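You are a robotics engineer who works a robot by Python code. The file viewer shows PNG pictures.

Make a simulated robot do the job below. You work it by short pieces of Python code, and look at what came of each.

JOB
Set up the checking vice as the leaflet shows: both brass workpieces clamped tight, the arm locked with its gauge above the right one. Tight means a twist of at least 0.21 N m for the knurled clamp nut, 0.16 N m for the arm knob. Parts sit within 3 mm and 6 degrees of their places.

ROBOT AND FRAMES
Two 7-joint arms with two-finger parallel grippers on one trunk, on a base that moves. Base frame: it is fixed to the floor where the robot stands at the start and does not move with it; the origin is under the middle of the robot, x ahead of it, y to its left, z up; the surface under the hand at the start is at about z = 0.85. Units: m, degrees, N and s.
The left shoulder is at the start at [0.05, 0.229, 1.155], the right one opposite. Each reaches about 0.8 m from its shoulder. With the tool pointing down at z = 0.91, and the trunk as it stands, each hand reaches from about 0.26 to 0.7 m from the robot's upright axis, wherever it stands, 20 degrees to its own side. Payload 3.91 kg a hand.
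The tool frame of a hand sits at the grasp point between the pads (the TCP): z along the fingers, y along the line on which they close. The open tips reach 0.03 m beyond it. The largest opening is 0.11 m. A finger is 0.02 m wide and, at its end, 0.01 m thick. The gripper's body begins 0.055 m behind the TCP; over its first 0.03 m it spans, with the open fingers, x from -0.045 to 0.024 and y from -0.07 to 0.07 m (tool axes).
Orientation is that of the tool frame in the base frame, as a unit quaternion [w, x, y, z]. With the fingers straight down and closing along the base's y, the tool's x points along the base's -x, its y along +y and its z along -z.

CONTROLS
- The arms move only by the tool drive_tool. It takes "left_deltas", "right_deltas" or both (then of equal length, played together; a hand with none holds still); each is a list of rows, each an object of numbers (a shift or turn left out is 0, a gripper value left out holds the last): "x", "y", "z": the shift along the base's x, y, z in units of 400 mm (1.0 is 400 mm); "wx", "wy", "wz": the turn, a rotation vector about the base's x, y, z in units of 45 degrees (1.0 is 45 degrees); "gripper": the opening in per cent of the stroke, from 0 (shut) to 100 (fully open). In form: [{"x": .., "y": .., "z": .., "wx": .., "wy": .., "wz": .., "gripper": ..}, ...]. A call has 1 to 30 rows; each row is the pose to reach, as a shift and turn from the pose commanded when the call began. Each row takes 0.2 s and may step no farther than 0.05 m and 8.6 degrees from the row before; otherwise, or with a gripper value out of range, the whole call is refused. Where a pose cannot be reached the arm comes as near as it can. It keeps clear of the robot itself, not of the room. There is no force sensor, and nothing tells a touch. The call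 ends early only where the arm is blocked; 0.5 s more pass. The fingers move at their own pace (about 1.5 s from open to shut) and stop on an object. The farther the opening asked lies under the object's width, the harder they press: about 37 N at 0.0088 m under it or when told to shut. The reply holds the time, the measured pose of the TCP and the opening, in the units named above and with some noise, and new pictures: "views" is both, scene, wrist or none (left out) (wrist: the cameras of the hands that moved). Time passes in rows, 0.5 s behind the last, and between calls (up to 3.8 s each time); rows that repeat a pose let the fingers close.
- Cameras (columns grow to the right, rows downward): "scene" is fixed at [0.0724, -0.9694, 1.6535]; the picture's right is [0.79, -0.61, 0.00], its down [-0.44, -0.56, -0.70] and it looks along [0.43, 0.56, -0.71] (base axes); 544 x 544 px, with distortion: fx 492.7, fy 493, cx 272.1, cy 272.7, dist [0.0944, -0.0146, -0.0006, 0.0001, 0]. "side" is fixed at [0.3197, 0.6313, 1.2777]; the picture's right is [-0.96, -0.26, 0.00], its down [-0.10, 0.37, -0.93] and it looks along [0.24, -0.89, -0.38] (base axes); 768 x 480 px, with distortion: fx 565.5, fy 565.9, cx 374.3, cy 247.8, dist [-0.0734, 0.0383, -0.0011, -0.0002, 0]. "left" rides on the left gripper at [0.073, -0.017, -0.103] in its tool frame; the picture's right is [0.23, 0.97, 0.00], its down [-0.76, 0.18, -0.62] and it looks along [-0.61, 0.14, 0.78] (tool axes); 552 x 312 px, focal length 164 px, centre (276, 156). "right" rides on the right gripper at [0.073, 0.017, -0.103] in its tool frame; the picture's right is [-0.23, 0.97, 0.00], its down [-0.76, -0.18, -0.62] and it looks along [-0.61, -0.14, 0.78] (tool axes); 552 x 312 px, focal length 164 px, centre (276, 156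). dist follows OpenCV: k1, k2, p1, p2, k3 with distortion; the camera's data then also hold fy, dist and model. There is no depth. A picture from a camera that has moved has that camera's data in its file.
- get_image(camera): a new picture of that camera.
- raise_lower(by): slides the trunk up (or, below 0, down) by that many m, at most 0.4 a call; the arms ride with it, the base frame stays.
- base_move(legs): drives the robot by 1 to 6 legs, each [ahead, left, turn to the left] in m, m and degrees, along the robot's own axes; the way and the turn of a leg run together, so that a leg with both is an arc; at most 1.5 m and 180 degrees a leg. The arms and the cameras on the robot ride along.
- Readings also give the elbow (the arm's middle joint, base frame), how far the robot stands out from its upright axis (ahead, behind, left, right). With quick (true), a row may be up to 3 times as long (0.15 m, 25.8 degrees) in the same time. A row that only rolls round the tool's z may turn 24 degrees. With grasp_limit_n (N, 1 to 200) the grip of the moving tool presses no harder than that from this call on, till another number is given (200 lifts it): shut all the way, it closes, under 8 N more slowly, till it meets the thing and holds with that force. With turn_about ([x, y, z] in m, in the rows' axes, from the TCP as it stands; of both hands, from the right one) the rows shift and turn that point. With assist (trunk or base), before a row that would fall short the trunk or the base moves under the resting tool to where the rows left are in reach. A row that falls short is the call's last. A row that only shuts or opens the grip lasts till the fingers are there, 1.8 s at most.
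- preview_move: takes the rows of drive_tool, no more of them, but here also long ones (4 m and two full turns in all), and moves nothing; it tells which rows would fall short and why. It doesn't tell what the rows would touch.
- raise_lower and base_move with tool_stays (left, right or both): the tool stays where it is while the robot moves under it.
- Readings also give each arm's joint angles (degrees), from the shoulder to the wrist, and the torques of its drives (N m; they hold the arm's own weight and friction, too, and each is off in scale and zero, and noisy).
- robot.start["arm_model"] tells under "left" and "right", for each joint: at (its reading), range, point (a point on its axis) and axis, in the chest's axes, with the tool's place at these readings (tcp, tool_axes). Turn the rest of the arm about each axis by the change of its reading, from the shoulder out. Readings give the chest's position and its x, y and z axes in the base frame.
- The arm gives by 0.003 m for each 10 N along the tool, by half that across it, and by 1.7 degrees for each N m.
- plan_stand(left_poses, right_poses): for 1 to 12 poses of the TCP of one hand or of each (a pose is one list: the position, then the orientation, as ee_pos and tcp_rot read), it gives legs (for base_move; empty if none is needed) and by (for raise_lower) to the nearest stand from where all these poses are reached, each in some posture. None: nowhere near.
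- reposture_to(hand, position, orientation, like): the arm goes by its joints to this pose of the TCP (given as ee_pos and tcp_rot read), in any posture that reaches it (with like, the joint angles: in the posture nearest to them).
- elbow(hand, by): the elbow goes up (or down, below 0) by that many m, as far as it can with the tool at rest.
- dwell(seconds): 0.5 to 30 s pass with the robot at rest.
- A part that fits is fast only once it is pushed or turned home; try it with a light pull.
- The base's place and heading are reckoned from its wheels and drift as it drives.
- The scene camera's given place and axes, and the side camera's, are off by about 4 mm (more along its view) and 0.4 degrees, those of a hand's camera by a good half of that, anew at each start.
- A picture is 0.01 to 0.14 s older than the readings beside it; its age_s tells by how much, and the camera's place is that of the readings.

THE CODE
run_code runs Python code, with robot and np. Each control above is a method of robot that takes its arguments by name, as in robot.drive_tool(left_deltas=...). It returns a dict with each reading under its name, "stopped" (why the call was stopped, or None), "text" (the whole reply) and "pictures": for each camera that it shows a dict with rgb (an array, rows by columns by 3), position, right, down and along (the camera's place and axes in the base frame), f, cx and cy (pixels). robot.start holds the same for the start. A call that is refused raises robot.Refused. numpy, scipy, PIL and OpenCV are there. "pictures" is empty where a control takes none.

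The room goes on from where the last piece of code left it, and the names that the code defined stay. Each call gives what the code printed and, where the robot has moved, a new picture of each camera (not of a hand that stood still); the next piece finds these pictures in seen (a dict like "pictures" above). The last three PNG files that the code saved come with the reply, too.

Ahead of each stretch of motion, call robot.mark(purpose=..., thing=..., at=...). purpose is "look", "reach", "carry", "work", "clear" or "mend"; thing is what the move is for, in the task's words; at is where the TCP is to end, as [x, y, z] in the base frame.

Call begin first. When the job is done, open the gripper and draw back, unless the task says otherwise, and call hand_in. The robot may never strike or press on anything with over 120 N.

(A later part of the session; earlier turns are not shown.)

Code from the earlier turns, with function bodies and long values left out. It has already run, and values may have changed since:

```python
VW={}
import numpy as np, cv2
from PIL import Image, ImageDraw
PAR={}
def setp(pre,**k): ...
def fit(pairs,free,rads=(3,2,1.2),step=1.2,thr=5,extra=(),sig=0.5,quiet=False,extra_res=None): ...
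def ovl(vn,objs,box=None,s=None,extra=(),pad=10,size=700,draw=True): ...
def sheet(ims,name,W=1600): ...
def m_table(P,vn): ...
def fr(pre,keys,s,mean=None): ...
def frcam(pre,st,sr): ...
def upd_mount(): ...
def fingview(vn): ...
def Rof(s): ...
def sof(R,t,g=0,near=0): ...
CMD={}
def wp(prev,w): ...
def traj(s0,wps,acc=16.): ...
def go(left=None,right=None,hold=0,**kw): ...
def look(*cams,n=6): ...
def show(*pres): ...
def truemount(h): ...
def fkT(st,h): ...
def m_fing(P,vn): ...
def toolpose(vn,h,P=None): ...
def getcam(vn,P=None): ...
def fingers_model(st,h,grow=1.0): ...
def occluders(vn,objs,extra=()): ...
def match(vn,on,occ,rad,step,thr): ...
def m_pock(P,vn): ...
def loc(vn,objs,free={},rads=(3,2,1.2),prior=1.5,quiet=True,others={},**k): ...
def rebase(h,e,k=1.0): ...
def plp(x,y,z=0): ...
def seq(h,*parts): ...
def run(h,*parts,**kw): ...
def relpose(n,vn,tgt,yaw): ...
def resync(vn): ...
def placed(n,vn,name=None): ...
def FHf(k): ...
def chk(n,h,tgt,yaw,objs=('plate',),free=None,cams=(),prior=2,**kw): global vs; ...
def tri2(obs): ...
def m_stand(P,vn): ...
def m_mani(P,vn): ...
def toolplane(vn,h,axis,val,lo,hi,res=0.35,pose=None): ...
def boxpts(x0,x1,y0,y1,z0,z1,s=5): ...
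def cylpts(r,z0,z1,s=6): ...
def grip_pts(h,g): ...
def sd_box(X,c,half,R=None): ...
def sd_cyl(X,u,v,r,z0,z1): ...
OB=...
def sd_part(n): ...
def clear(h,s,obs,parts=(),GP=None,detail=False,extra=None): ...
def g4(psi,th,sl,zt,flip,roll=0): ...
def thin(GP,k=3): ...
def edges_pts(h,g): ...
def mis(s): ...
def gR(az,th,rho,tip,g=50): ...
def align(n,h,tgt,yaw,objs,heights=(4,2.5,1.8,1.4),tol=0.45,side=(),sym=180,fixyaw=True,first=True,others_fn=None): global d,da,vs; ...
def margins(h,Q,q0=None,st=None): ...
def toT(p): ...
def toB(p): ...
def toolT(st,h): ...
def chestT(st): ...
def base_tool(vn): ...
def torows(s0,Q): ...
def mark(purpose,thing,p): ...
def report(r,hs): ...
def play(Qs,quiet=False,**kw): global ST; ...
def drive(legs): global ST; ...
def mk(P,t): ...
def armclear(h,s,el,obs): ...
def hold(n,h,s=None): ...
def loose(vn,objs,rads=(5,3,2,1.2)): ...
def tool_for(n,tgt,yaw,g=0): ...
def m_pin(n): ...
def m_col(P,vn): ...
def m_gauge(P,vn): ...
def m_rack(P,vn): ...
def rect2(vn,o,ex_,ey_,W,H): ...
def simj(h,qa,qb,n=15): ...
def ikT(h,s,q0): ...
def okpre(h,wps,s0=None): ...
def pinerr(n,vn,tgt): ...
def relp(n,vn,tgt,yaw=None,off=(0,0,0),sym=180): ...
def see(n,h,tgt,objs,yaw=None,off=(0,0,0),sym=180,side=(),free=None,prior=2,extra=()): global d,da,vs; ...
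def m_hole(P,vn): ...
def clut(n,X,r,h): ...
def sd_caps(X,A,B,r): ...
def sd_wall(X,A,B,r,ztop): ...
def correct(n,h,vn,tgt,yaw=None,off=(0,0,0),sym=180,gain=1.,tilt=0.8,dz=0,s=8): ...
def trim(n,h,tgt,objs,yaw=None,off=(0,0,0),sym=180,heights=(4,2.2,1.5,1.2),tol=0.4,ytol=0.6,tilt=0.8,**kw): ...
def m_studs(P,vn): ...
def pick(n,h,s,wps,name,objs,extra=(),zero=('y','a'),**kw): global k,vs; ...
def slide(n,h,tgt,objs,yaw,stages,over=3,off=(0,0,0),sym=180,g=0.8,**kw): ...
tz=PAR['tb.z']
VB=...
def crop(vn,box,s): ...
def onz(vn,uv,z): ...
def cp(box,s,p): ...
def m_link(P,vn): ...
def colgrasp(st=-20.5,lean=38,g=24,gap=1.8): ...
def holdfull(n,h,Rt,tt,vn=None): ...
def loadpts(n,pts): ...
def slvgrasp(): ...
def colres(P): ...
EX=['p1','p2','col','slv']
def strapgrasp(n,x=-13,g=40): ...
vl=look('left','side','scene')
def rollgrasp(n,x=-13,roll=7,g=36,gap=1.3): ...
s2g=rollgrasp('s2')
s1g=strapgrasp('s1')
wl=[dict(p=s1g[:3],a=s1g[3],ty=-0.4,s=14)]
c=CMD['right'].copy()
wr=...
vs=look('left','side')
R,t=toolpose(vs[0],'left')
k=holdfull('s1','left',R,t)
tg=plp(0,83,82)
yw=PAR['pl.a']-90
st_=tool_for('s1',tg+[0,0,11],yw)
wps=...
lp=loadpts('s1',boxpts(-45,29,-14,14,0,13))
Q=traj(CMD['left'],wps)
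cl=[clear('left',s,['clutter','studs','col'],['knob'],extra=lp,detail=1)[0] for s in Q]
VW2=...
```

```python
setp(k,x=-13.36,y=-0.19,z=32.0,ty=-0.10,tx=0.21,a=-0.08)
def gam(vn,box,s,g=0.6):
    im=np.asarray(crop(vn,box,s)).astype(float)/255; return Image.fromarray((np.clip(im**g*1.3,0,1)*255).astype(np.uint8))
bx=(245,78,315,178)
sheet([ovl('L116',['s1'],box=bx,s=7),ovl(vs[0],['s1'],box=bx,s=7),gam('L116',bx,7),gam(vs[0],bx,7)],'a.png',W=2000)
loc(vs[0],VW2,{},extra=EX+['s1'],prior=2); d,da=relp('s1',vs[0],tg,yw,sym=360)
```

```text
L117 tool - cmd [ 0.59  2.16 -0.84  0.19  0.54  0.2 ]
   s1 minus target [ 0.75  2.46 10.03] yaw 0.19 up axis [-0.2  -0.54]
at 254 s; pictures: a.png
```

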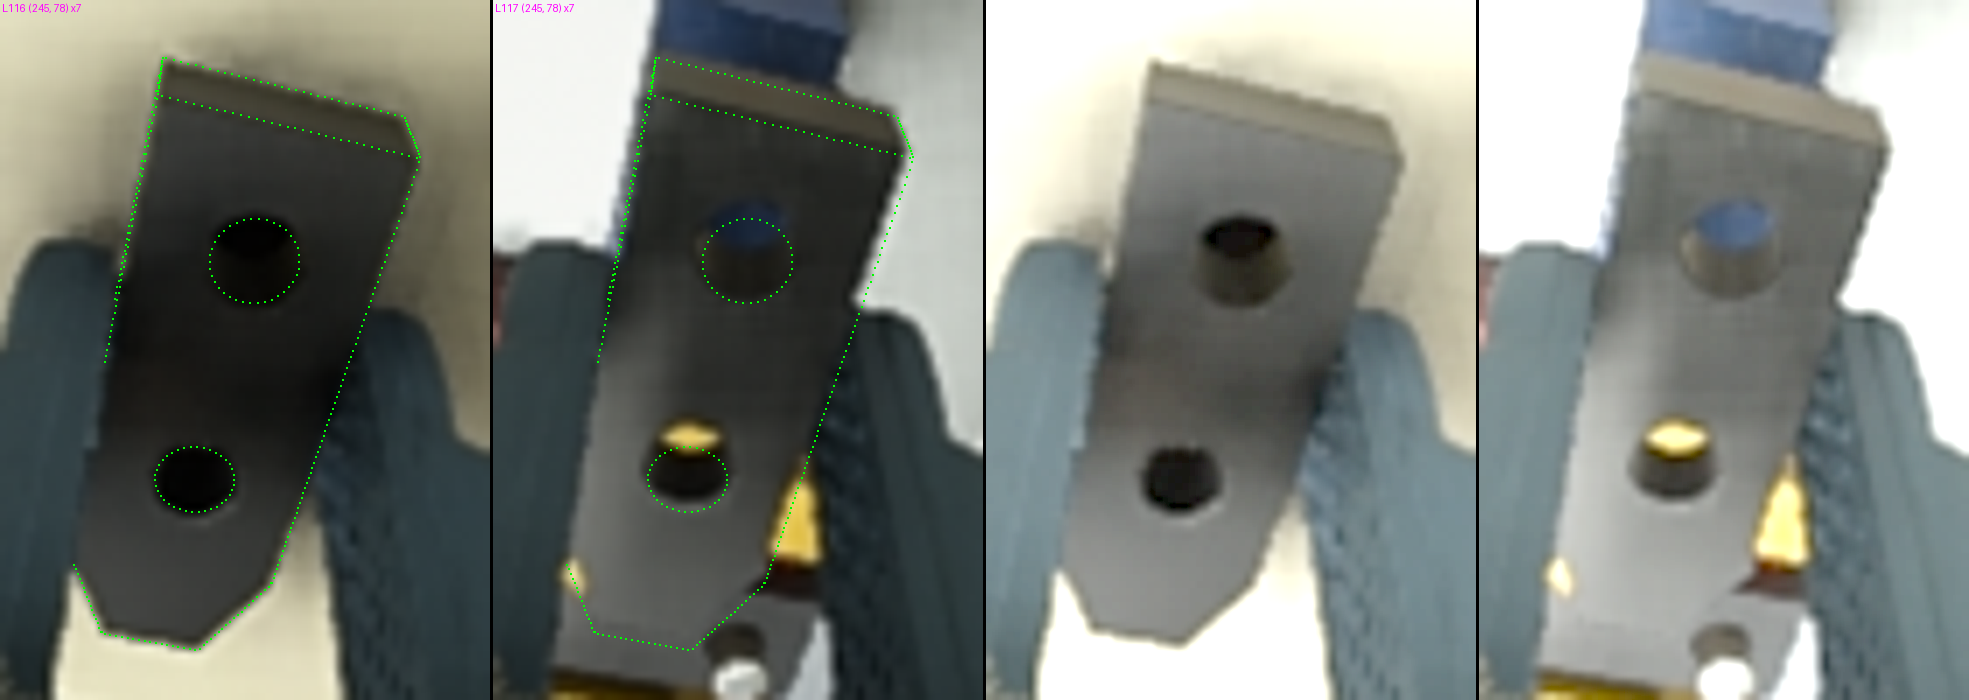

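```python
v2=look('left','side','scene')
loc(v2[0],VW2,{},extra=EX+['s1'],prior=2)
res=[]
for ty0,x0,z0 in [(-6,-12,32),(-3,-12,32),(0,-11,33),(3,-12,32),(6,-12,32)]:
    setp(k,x=x0,y=-0.19,z=z0,ty=ty0,tx=0.21,a=-0.08)
    fit({v2[0]:['s1'],v2[1]:['s1']},{**fr(k,'x z',3),k+'.ty':5,k+'.y':.3,k+'.a':.3,k+'.tx':.3},rads=(3,2,1.5,1.2),thr=3,extra=VW2+['studs'])
sheet([ovl(v2[0],['s1'],box=bx,s=7),gam(v2[0],bx,7),ovl(v2[1],['s1','studs'],box=(385,205,430,245),s=14),gam(v2[1],(385,205,430,245),14),gam(v2[2],(198,210,240,255),12),ovl(v2[2],['s1'],box=(198,210,240,255),s=12)],'a.png',W=1700)
```

```text
L118 cam-based tool - cmd [ 0.57  2.59 -1.26  0.22  0.59  0.24]
L118 tool - cmd [ 0.59  2.16 -0.85  0.19  0.54  0.2 ]
L118/s1 n151 e0.38 D118/s1 n126 e0.85
hs1_116: x=-11.03(0.20) z=29.26(0.26) ty=-7.66(0.61) y=-1.33(0.10) a=-0.01(0.16) tx=-0.04(0.26) 
L118/s1 n203 e0.45 D118/s1 n142 e0.48
hs1_116: x=-12.70(0.16) z=33.88(0.23) ty=0.52(0.40) y=-0.78(0.10) a=0.63(0.16) tx=0.17(0.27) 
L118/s1 n204 e0.44 D118/s1 n140 e0.44
hs1_116: x=-12.69(0.16) z=33.92(0.23) ty=0.59(0.40) y=-0.77(0.10) a=0.64(0.16) tx=0.17(0.27) 
L118/s1 n203 e0.34 D118/s1 n131 e1.27
hs1_116: x=-11.88(0.16) z=32.37(0.27) ty=1.74(0.42) y=-1.00(0.10) a=0.49(0.15) tx=0.10(0.27) 
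L118/s1 n206 e0.35 D118/s1 n102 e1.20
hs1_116: x=-11.79(0.15) z=32.11(0.27) ty=1.80(0.42) y=-1.04(0.10) a=0.47(0.15) tx=0.10(0.26)
at 254 s; pictures: a.png
```

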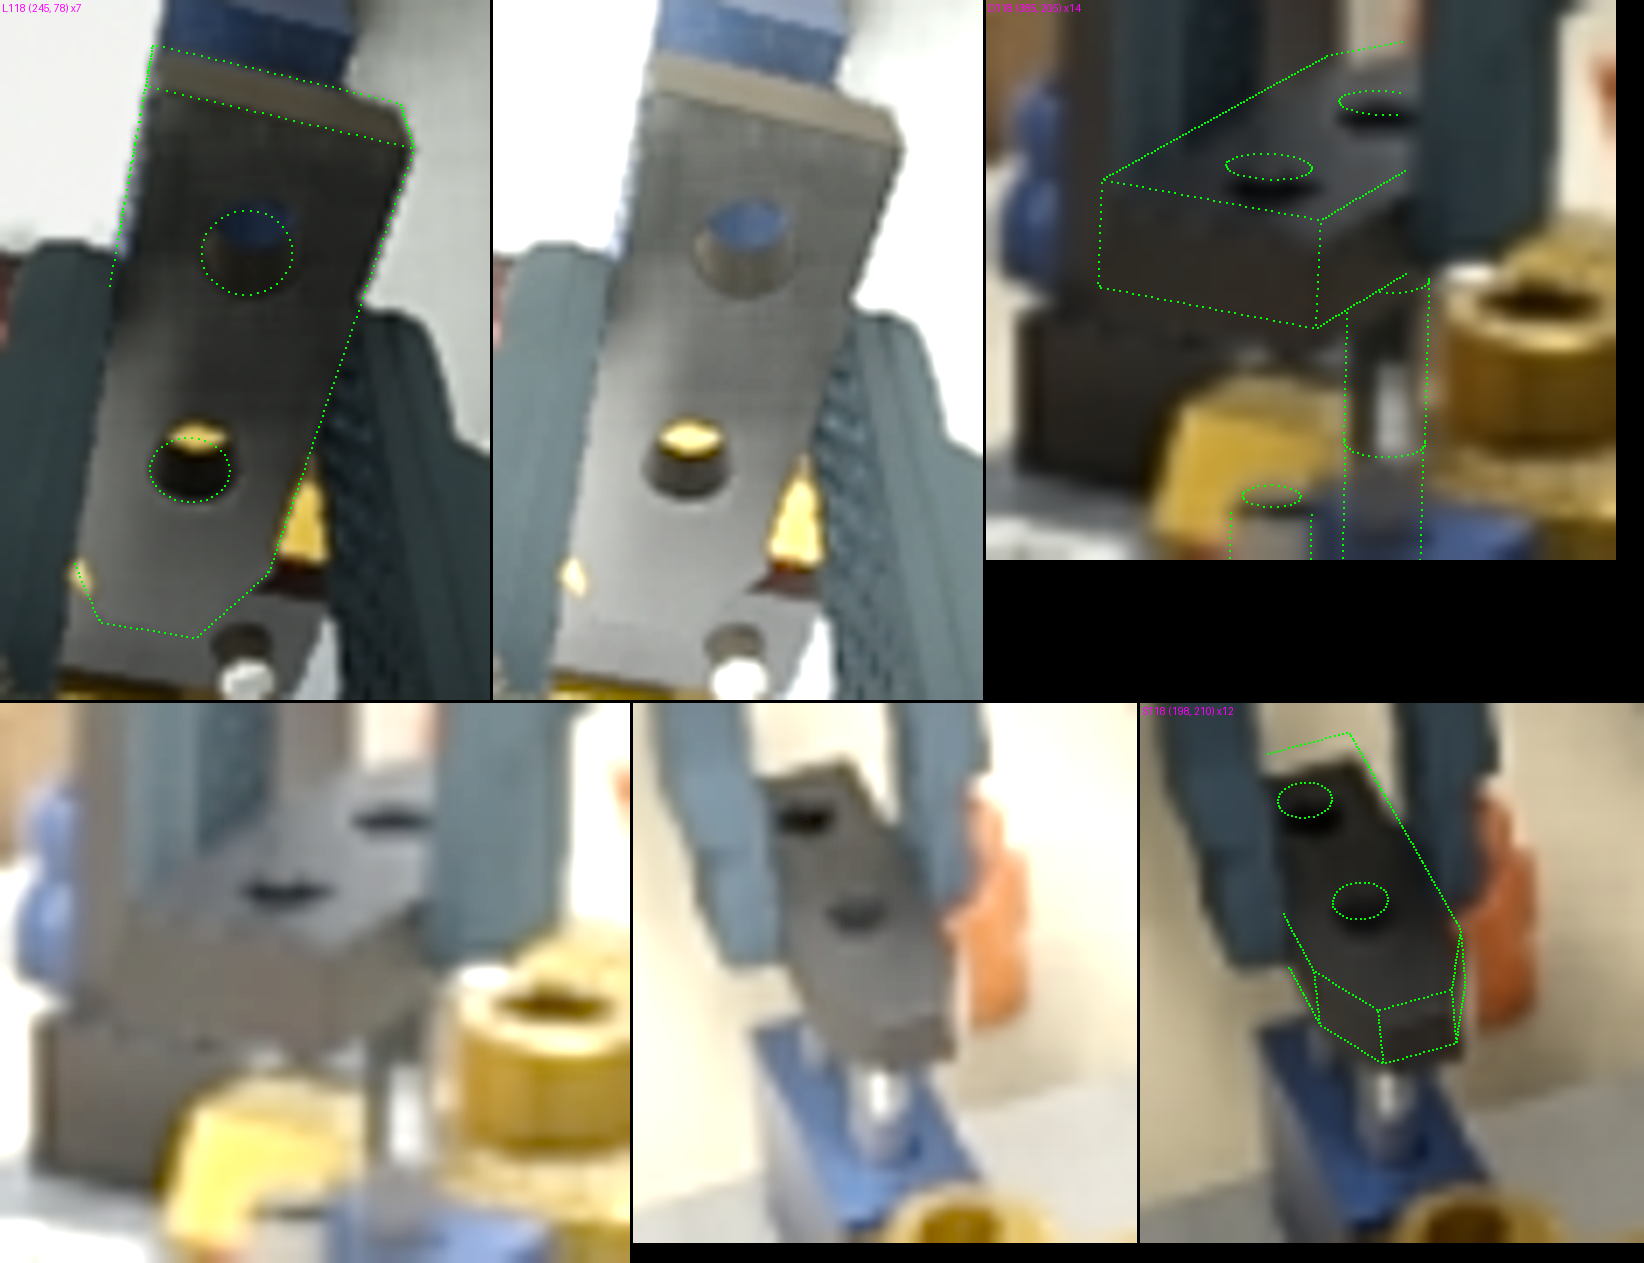

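```python
setp(k,x=-13.2,y=-0.19,z=34.8,ty=0,tx=0.21,a=-0.08)
ims=[ovl(v2[0],['s1'],box=bx,s=7),ovl(v2[1],['s1','studs'],box=(385,205,430,245),s=12),ovl(v2[2],['s1'],box=(198,210,240,255),s=12)]
VW['G1']=dict(VW[v2[0]]); 
sv={v_:VW[v_]['rgb'] for v_ in v2}
for v_ in v2: VW[v_]['rgb']=(np.clip((sv[v_]/255.)**0.6*1.3,0,1)*255).astype(np.uint8)
ims=[ovl(v2[0],['s1'],box=bx,s=9),ovl(v2[1],['s1','studs'],box=(385,205,430,245),s=12),ovl(v2[2],['s1'],box=(198,210,240,255),s=12)]
for v_ in v2: VW[v_]['rgb']=sv[v_]
del VW['G1']
sheet(ims,'a.png',W=1700)
```

```text
at 254 s; pictures: a.png
```

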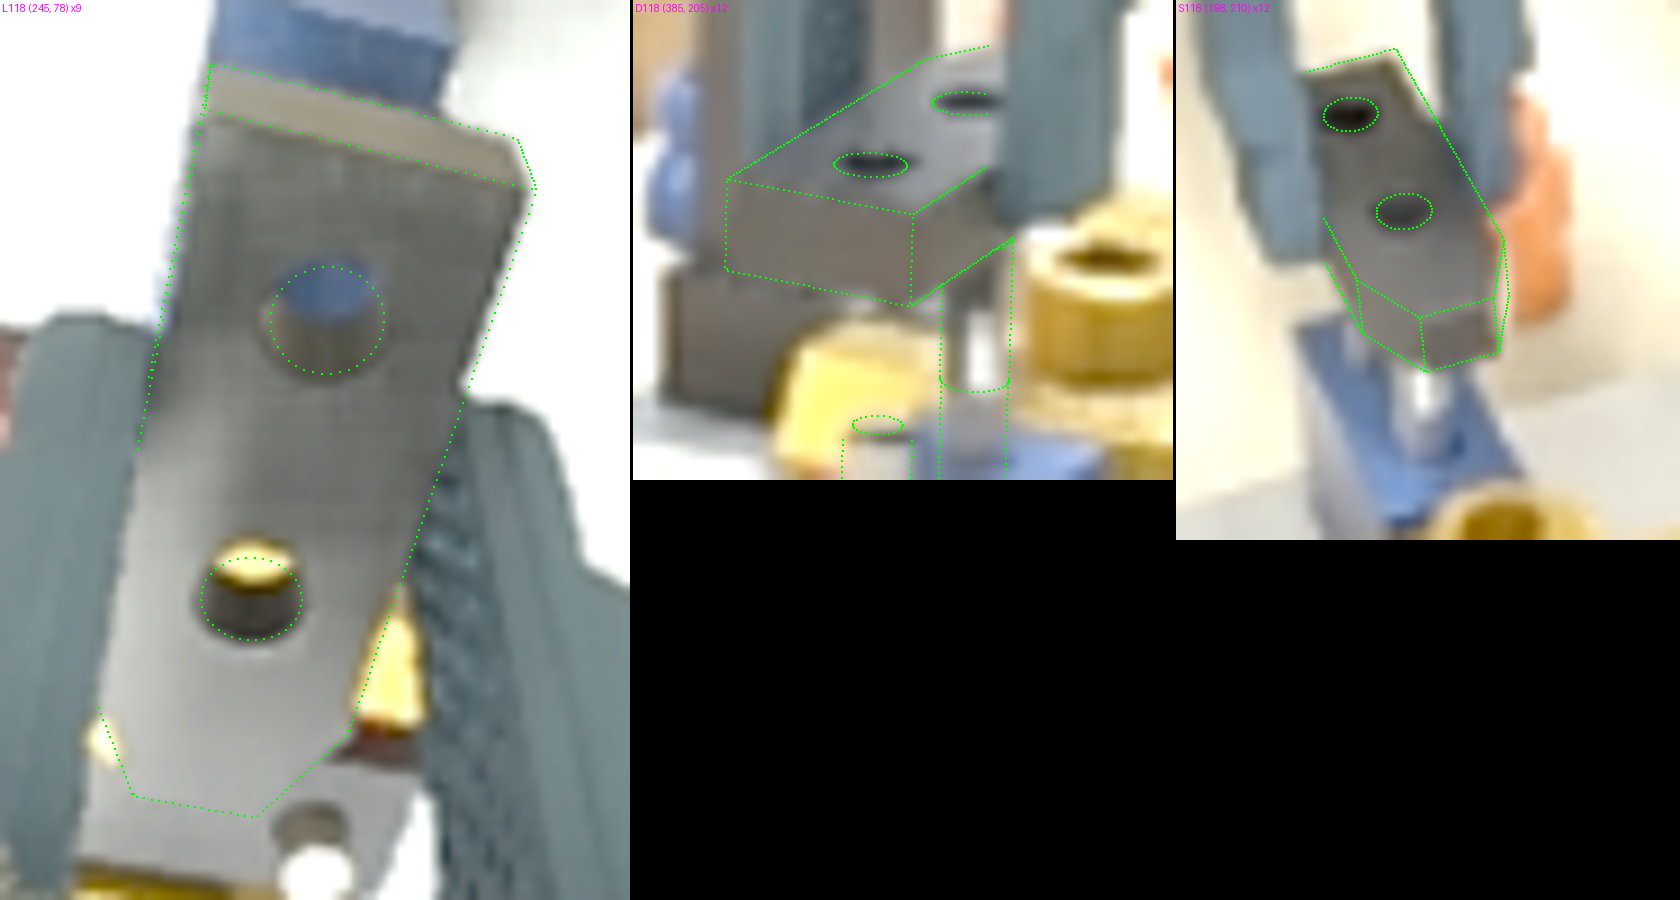

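```python
setp(k,x=-13.1,y=-0.3,z=34.7,ty=0,tx=0.21,a=-0.05)
vs=[v2[0]]
d,da=relp('s1',vs[0],tg,yw,sym=360)
run('left',[correct('s1','left',vs[0],tg,yw,sym=360,gain=0.7,tilt=0.8,dz=3.5-d[2])],quiet=True)
see('s1','left',tg,VW2,yw,sym=360,side=('side',),extra=EX)
def govl(vn,objs,box,s,g=0.6,**kw):
    sv=VW[vn]['rgb']; VW[vn]['rgb']=(np.clip((sv/255.)**g*1.25,0,1)*255).astype(np.uint8)
    try: return ovl(vn,objs,box=box,s=s,**kw)
    finally: VW[vn]['rgb']=sv
sheet([govl(vs[0],['s1'],bx,9),govl(vs[1],['s1','studs'],(385,205,430,245),12)],'a.png',W=1700)
```

```text
s1 minus target [0.66 2.75 7.33] yaw 0.22 up axis [-0.19 -0.64]
L119 cam-based tool - cmd [-0.56  1.99 -1.1  -0.15  0.44  0.07]
L119 tool - cmd [-0.12  1.74 -0.75 -0.22  0.42  0.16]
   s1 minus target [-0.63  0.34  3.62] yaw -0.18 up axis [ 0.   -0.01]
at 254 s; pictures: scene, left, side, a.png
```

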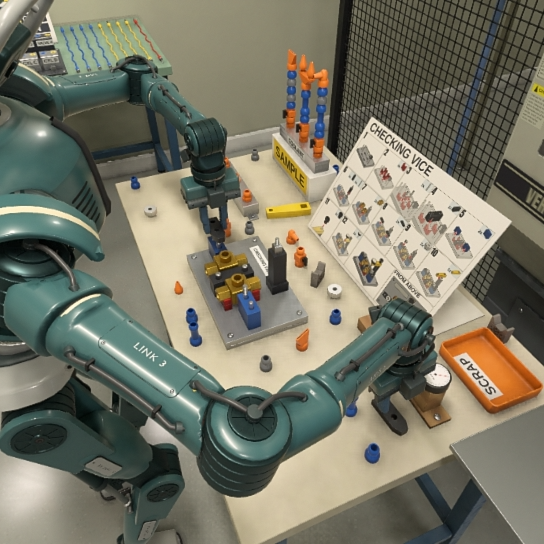

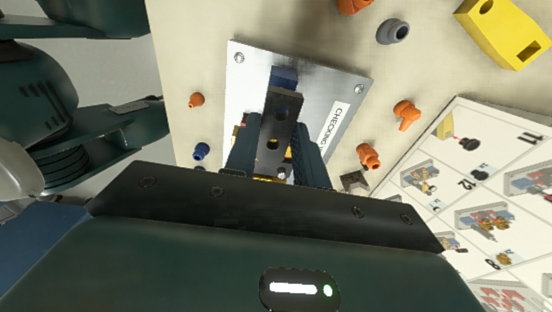

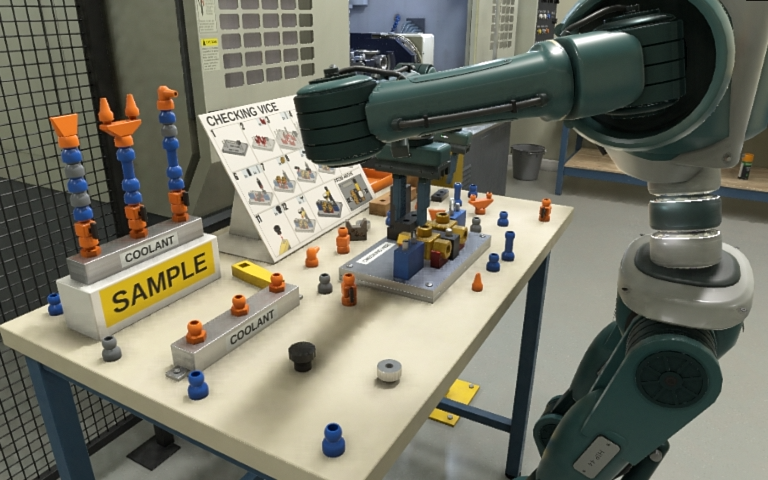

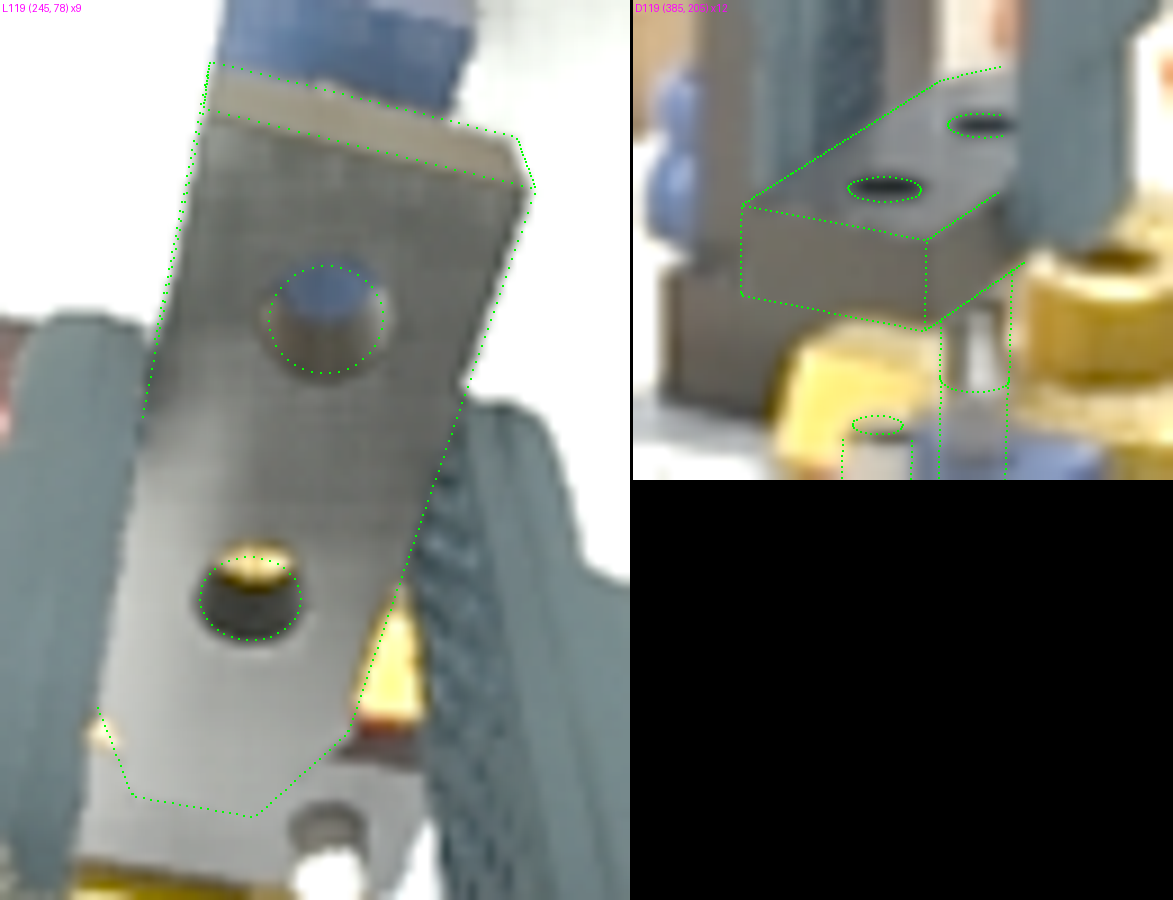

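```python
run('left',[dict(du=0.55,dv=-0.2,dz=-1.8,s=4)],quiet=True)
see('s1','left',tg,VW2,yw,sym=360,extra=EX)
if np.abs(d[:2]).max()>0.6: print(trim('s1','left',tg,VW2,yw,(0,0,0),360,heights=(1.5,1.2),tol=0.5,tilt=0,extra=EX))
if np.abs(d[:2]).max()<0.7:
    run('left',[dict(dz=-d[2]-6,s=4)])
    see('s1','left',tg,VW2,yw,sym=360,side=('side',),prior=3,extra=EX)
sheet([govl(vs[0],['s1'],bx,9),govl(vs[-1],['s1','studs'],(385,210,430,250),12)],'a.png',W=1700)
```

```text
L120 cam-based tool - cmd [ 0.13  1.34  0.51 -0.2   0.45  0.17]
L120 tool - cmd [ 0.33  1.16 -0.11 -0.15  0.4   0.14]
   s1 minus target [ 0.37 -0.46  2.47] yaw -0.12 up axis [0.02 0.01]
left cmd [ 531.9 -103.9  983.5  -90.1   -0.4    0.1    0. ] err [-1.   3.7  0.3  0.   0.4 -0.1] grip 27.6 q [76.7, 35.5, -87.4, 118.0, 77.9, -90.6, -8.2] tq [12.2, 0.5, 5.7, 0.03, 0.27, 0.12, -0.04] elbow [ 472.  193. 1172.]
t 256.0 chest [ 165. -202. 1233.] stopped None {"left joints allow a turn about the tool's z of": [160.0, -190.0]}
L121 cam-based tool - cmd [-0.16  2.95 -0.46 -0.2   0.44  0.22]
L121 tool - cmd [ 0.45  2.1  -0.99 -0.14  0.35  0.19]
   s1 minus target [ 0.52  0.46 -6.87] yaw -0.1 up axis [-0.04  0.06]
at 256 s; pictures: scene, left, side, a.png
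```

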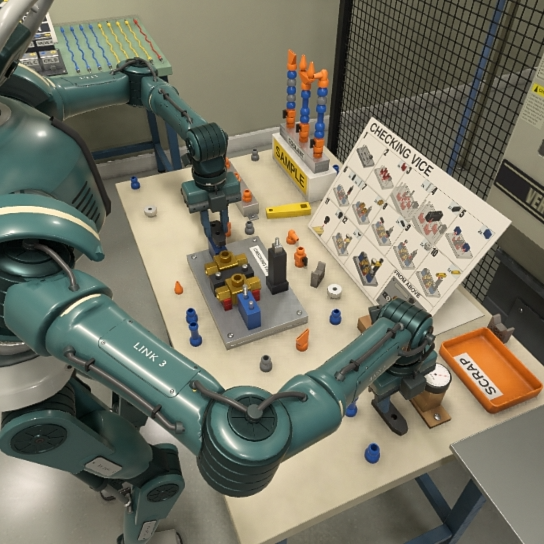

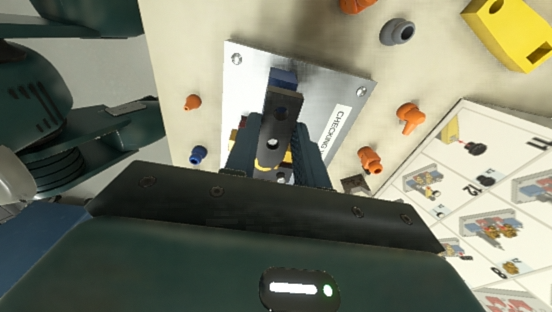

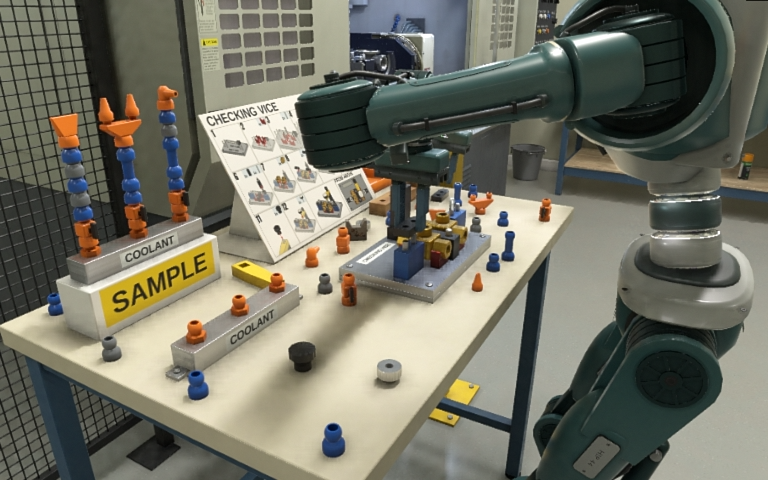

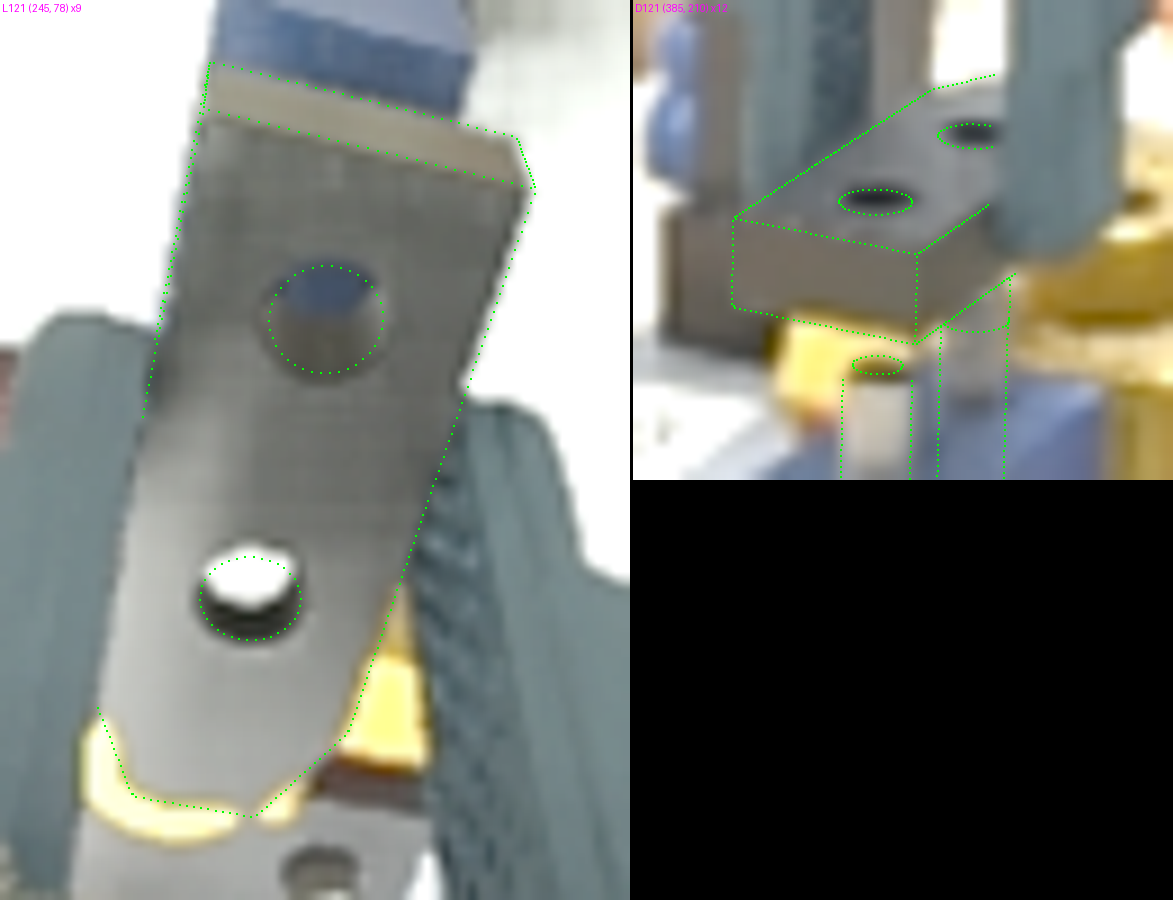

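```python
ts=plp(0,83,47.6)
d,da=relp('s1',vs[0],ts,yw,sym=360)
ok=slide('s1','left',ts,VW2,yw,stages=(10,0),over=1.5,sym=360,g=0.6,side=('side',),extra=EX)
print(ok)
sheet([govl(vs[0],['s1'],bx,9),govl(vs[-1],['s1','studs'],(385,220,430,265),12)],'a.png',W=1700)
```

```text
s1 minus target [ 0.52  0.46 27.53] yaw -0.1 up axis [-0.04  0.06]
L122 cam-based tool - cmd [ 0.22  2.62 -1.14  0.01  0.38  0.17]
L122 tool - cmd [ 1.05  1.82  0.18 -0.12  0.29  0.07]
   s1 minus target [ 0.74 -0.14 11.18] yaw -0.09 up axis [0.09 0.12]
left cmd [ 531.1 -104.2  953.3  -90.1   -0.4    0.1    0. ] err [-0.6  2.3  3.3 -0.1  0.3  0. ] grip 27.6 q [73.9, 35.3, -89.3, 116.8, 74.3, -88.2, -8.9] tq [8.69, 0.64, 3.16, -0.04, 0.12, 0.47, -0.01] elbow [ 468.  193. 1160.]
t 257.5 chest [ 164. -201. 1234.] stopped None {"left joints allow a turn about the tool's z of": [160.0, -190.0]}
L123 cam-based tool - cmd [-0.26  3.02  3.28 -0.14  0.33  0.22]
L123 tool - cmd [ 0.4   2.07  3.42 -0.21  0.33  0.17]
   s1 minus target [-0.31  0.13  1.73] yaw -0.18 up axis [-0.02  0.09]
True
at 258 s; pictures: scene, left, side, a.png
```

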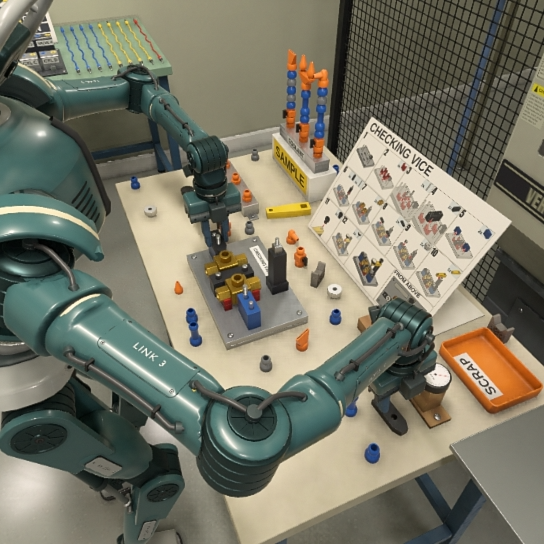

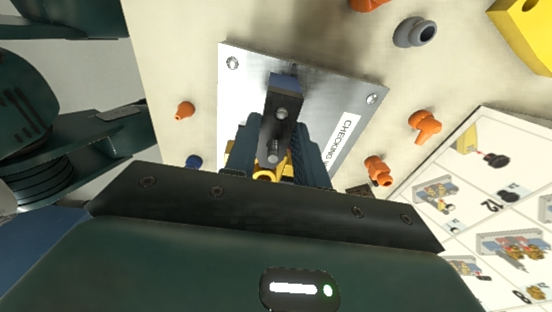

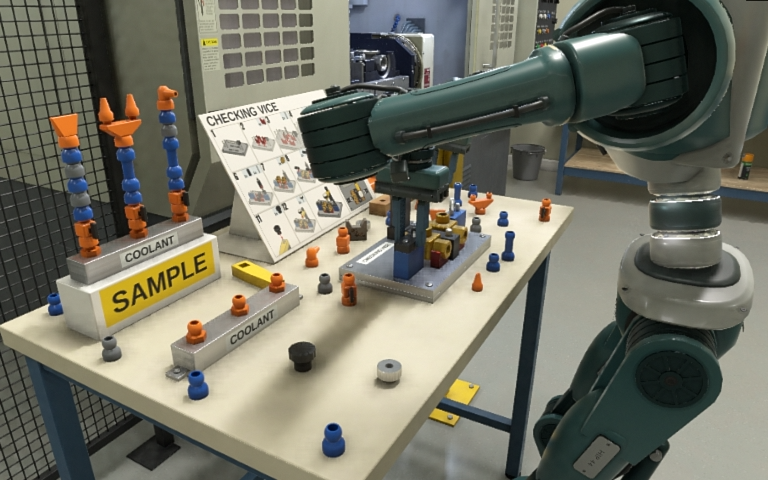

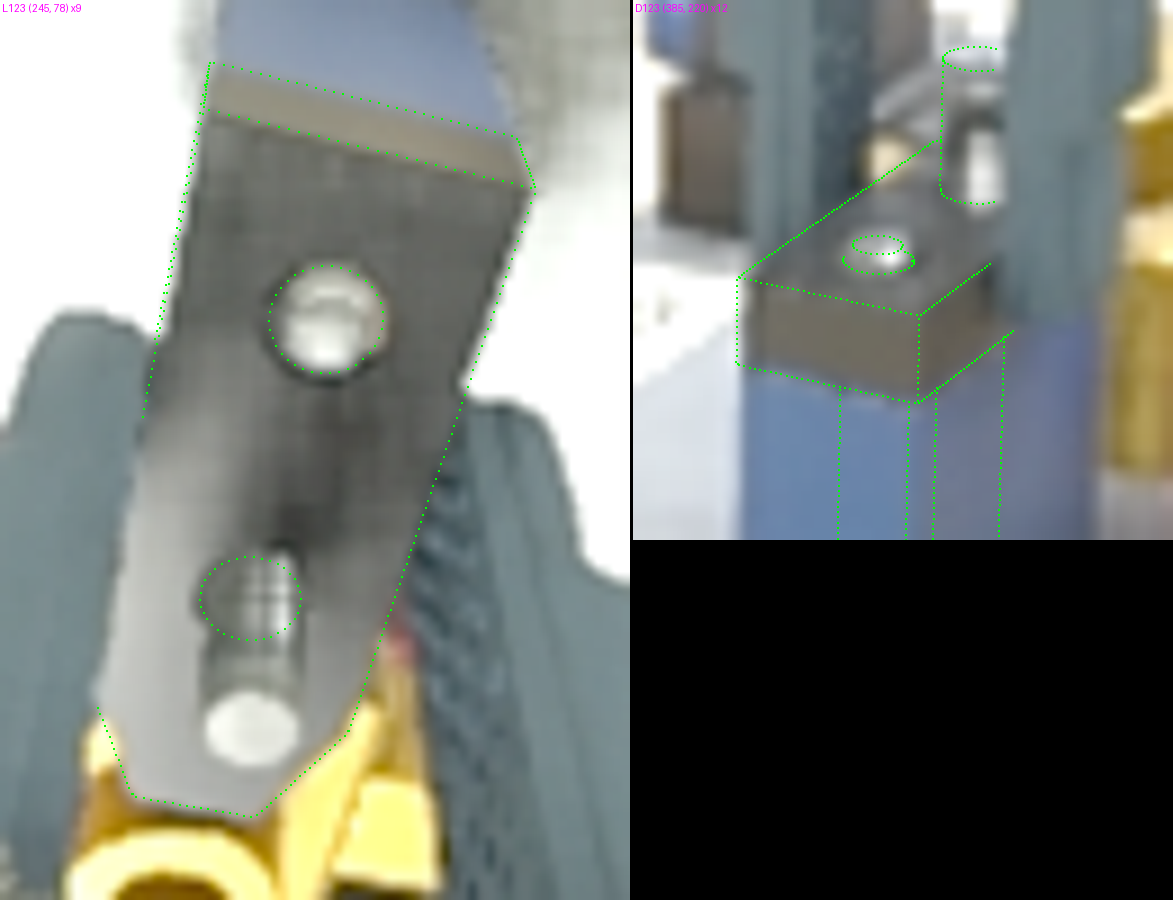

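```python
placed('s1',vs[0]); PAR['s1p.z']=22.7+48.3
OB['ga']=lambda X:sd_cyl(X,PAR['ga.u'],PAR['ga.v'],25.3,tz,941.5)
vr=look('right'); e=loc(vr[0],['s2','rack','ga'],{})
s2g=rollgrasp('s2',x=-11,roll=7.5,g=36); print(s2g,clear('right',s2g,['ga','clutter','table','rack'],detail=4))
wr=[dict(u=s2g[0]-1.5,v=s2g[1]+0.7,z=s2g[2]+10,a=s2g[3],tx=s2g[5],s=14,vc=8),dict(z=s2g[2]+2.0,s=5)]
c=CMD['left'].copy(); c[6]=40; c[2]+=2
n1g=np.array([PAR['n1.u'],PAR['n1.v'],tz+38,80,0,0,44])
wl=[dict(z=1005,s=25,r=14),dict(u=490,v=10,z=1000,a=-10,ty=0,tx=0,r=50),dict(u=n1g[0]+4,v=n1g[1]-10,z=950,a=72,g=44,r=15),dict(u=n1g[0],v=n1g[1],z=922,a=n1g[3])]
Q=traj(c,wl); print(len(Q),[clear('left',s,['clutter','studs','col'],['w1'],detail=1)[0] for s in Q[::3]])
if okpre('left',wl) and okpre('right',wr):
    mark('clear','black strap',c[:3]+[0,0,50])
    run('left',dict(g=40,dz=2),quiet=True)
    mark('reach','second black strap',s2g)
    Qr=traj(CMD['right'],wr); Ql=traj(CMD['left'],wl); Qr=np.r_[np.repeat(CMD['right'][None],len(Ql)-len(Qr),0),Qr]
    play({'left':Ql,'right':Qr})
    vs=look('right','left','side','scene')
    loc(vs[0],['s2','rack','ga'],{})
    R,t=toolpose(vs[0],'right'); print(t-s2g[:3])
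    sheet([ovl(vs[0],['s2','rack'],box=(200,20,460,200),s=4),govl(vs[2],['s1','studs'],(385,215,440,270),9),govl(vs[3],['s1'],(195,225,250,280),9),crop(vs[3],(360,350,460,450),5)],'a.png')
```

```text
s1p: u=531.30 v=-115.29 z=72.10 a=-90.36
R124 cam-based tool - cmd [ 1.78 -0.29 -1.37  0.23  0.02  0.14]
R124 tool - cmd [ 2.02 -0.8  -2.46  0.21  0.08  0.27]
[ 678.8537 -585.5322  884.6559  -85.1905    0.        7.5      36.    ] [(('fing', 'table'), 1.2), (('body', 'ga'), 4.9), (('fing', 'ga'), 15.4), (('fing', 'clutter'), 16.8)]
27 [(('fing', 'studs'), 14.5), (('fing', 'studs'), 25.3), (('fing', 'studs'), 41.5), (('fing', 'studs'), 54.0), (('fing', 'studs'), 72.6), (('fing', 'clutter'), 88.5), (('fing', 'clutter'), 100.3), (('fing', 'clutter'), 130.9), (('fing', 'clutter'), 124.7)]
preview: every row is in reach | my margin 8 err 0.0 end q [ 58.  91. -87. 133.  70. -69. 125.]
preview: every row is in reach | my margin 44 err 0.0 end q [ 64.  58. -81.  81.  76. -68. 109.]
left cmd [432.3 154.3 922.   80.    0.    0.   44. ] err [ 0.7  2.6 -0.2 -0.   0.7  0. ] grip 43.9 q [52.3, 91.0, -82.5, 131.5, 70.1, -67.1, 124.0] tq [5.03, 6.05, 4.1, 0.67, 0.34, 0.08, -0.04] elbow [ 222.  338. 1230.]
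right cmd [ 677.4 -584.8  886.7  -85.2    0.     7.5   36. ] err [ 1.1  0.2  0.5 -0.2 -0.3 -0.2] grip 35.6 q [65.5, 57.9, -84.2, 80.0, 76.8, -66.1, 109.7] tq [11.75, 3.58, 6.24, 0.48, -0.09, 0.2, 0.04] elbow [ 384. -682. 1166.]
t 264.2 chest [ 165. -202. 1240.] stopped None {"left joints allow a turn about the tool's z of": [290.0, -40.0], "right joints allow a turn about the tool's z of": [60.0, -280.0]}
R125 cam-based tool - cmd [ 1.22 -0.16 -0.04 -0.25 -0.06 -0.01]
L125 cam-based tool - cmd [ 0.62  2.96 -0.98 -0.08  0.81  0.19]
R125 tool - cmd [ 1.51 -1.47 -0.97 -0.17  0.    0.03]
[ 0.0136 -0.7692  1.0308]
at 264 s; pictures: scene, right, left, side, a.png
```

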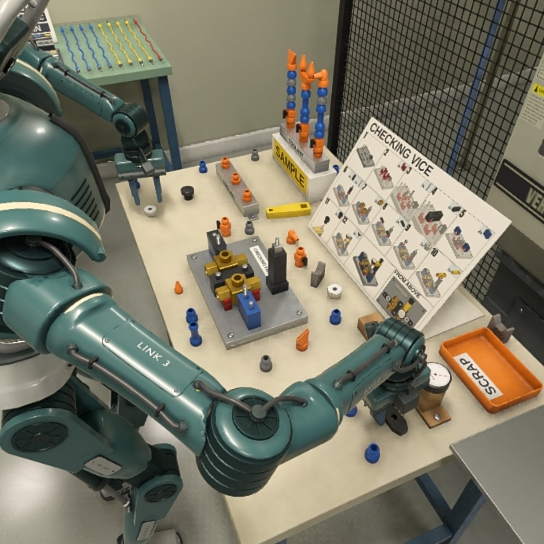

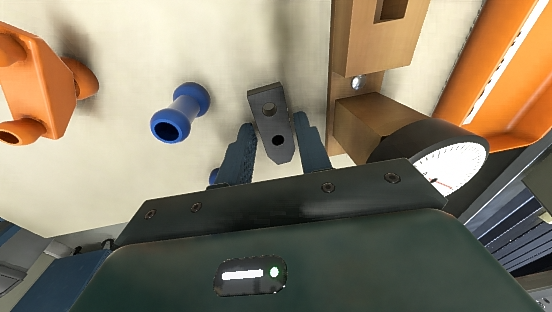

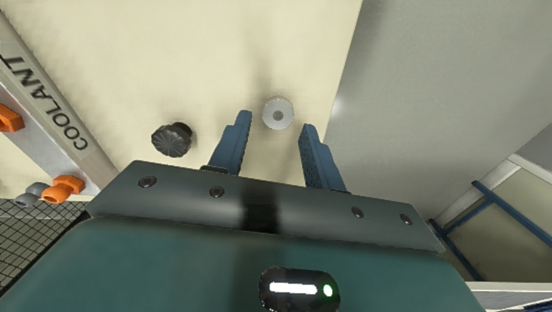

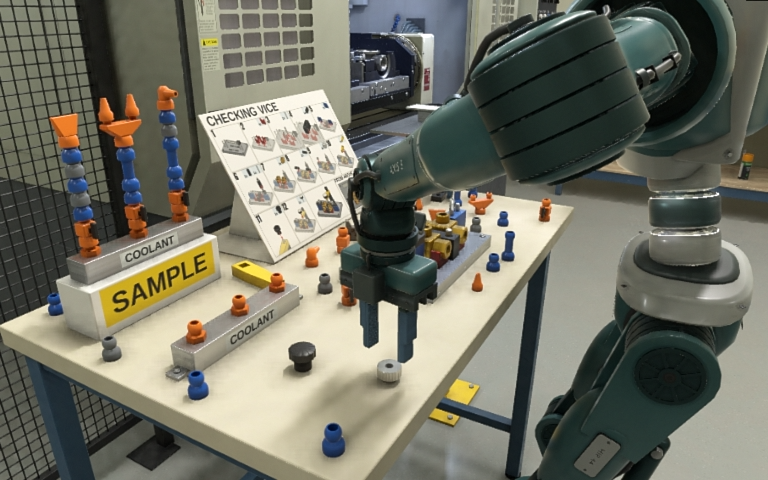

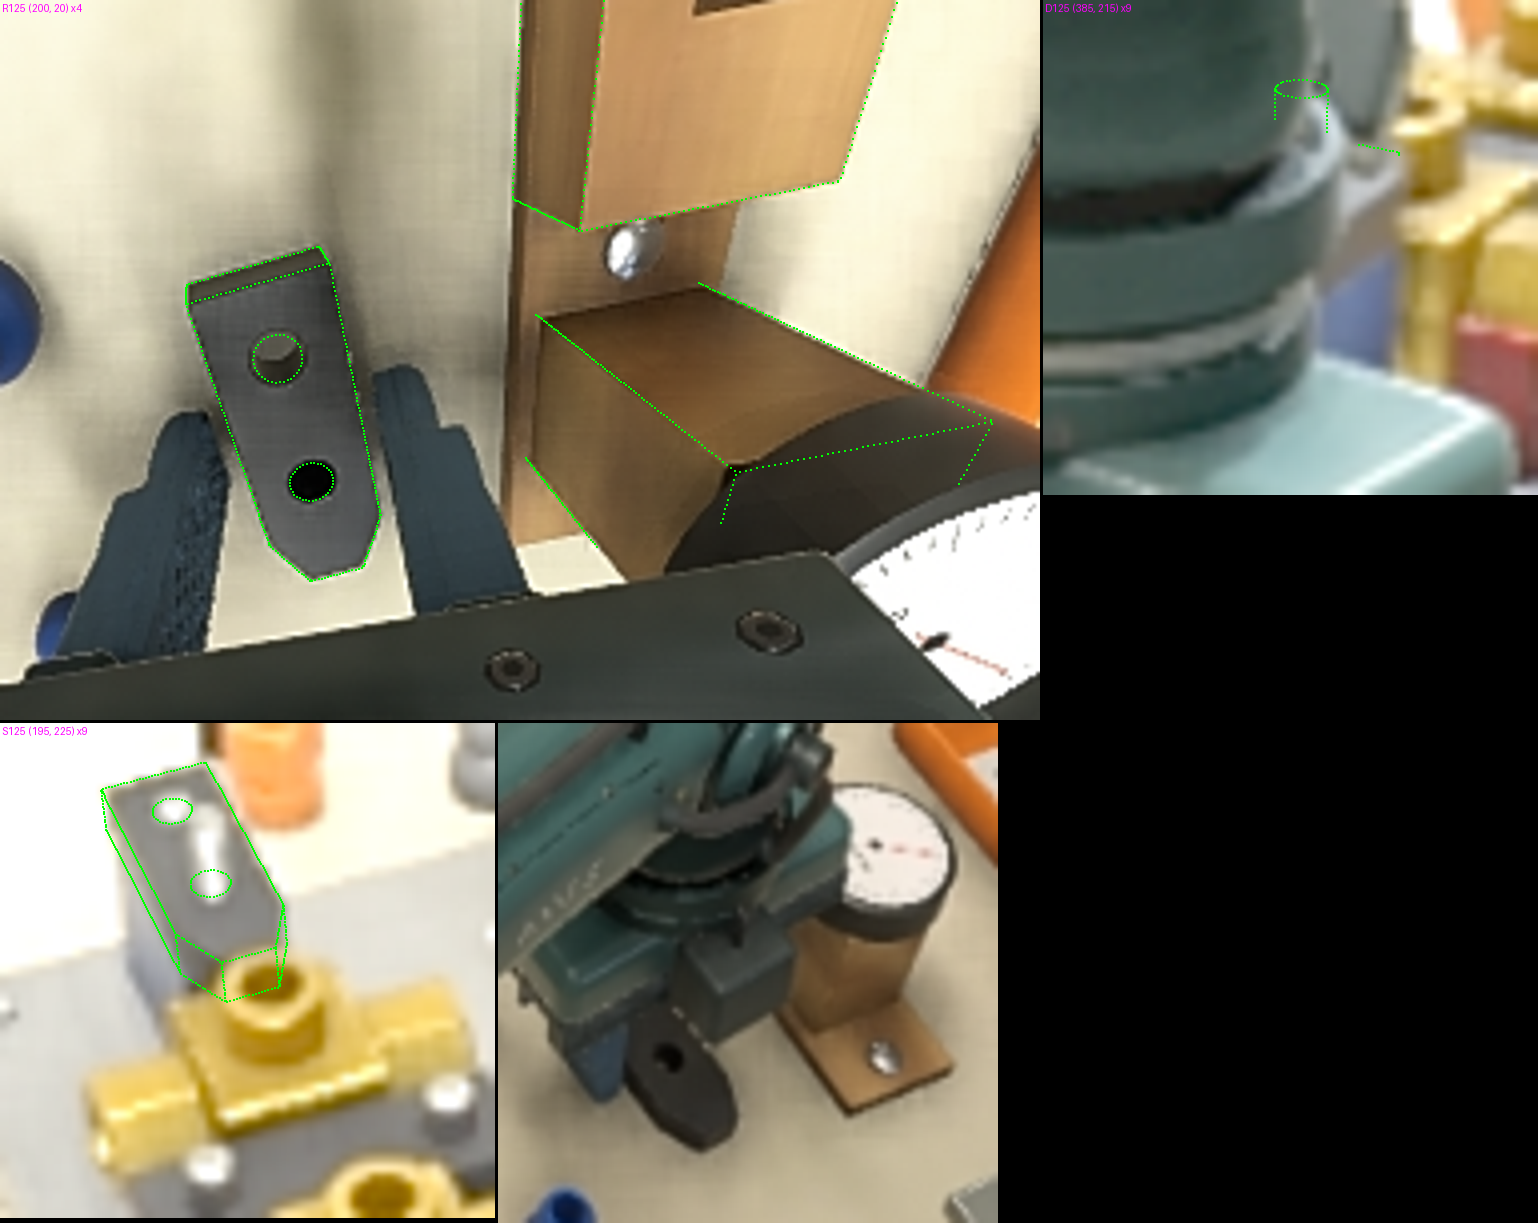

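```python
run('right',dict(g=0,dz=-1.2,n=2))
vs=look('right','scene')
loc(vs[0],['rack','ga'],{},extra=['s2'])
R,t=toolpose(vs[0],'right'); resync(vs[0]); 
for tx0 in (0,-4,-7.5,4,7.5):
    PAR['s2.tx']=tx0; PAR['s2.z']=abs(np.sin(np.radians(tx0)))*13.7
    fit({vs[0]:['s2']},{**fr('s2','u v a',1),'s2.z':.5,'s2.tx':4})
sheet([govl(vs[0],['s2'],(235,72,315,178),8),gam(vs[0],(235,72,315,178),8)],'a.png')
```

```text
right cmd [ 677.4 -584.8  885.5  -85.2    0.     7.5    0. ] err [ 1.3 -0.5 -0.1 -0.2 -0.3 -0.2] grip 28.7 q [65.4, 57.8, -84.2, 79.9, 76.7, -66.0, 109.7] tq [12.16, 3.44, 6.22, 0.69, 0.13, -0.01, -0.06] elbow [ 386. -681. 1167.]
t 264.6 chest [ 165. -202. 1240.] stopped None {"right joints allow a turn about the tool's z of": [60.0, -280.0]}
R126 cam-based tool - cmd [ 2.22 -0.46 -0.18 -0.25 -0.08  0.05]
R126 tool - cmd [ 1.75 -0.95 -0.98 -0.23  0.02  0.09]
R126/s2 n203 e0.32
s2: u=683.44(0.24) v=-595.90(0.11) a=-85.17(0.15) z=-0.22(0.25) tx=-0.31(1.26) 
R126/s2 n202 e0.37
s2: u=683.32(0.25) v=-595.79(0.11) a=-85.15(0.15) z=0.14(0.25) tx=-1.14(1.27) 
R126/s2 n203 e0.44
s2: u=683.14(0.26) v=-595.69(0.11) a=-85.15(0.15) z=0.52(0.26) tx=-2.15(1.30) 
R126/s2 n202 e0.41
s2: u=683.51(0.25) v=-595.77(0.12) a=-85.18(0.15) z=0.13(0.25) tx=-0.00(1.28) 
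R126/s2 n202 e0.45
s2: u=683.68(0.26) v=-595.65(0.12) a=-85.18(0.15) z=0.49(0.26) tx=0.85(1.32)
at 265 s; pictures: scene, right, side, a.png
```

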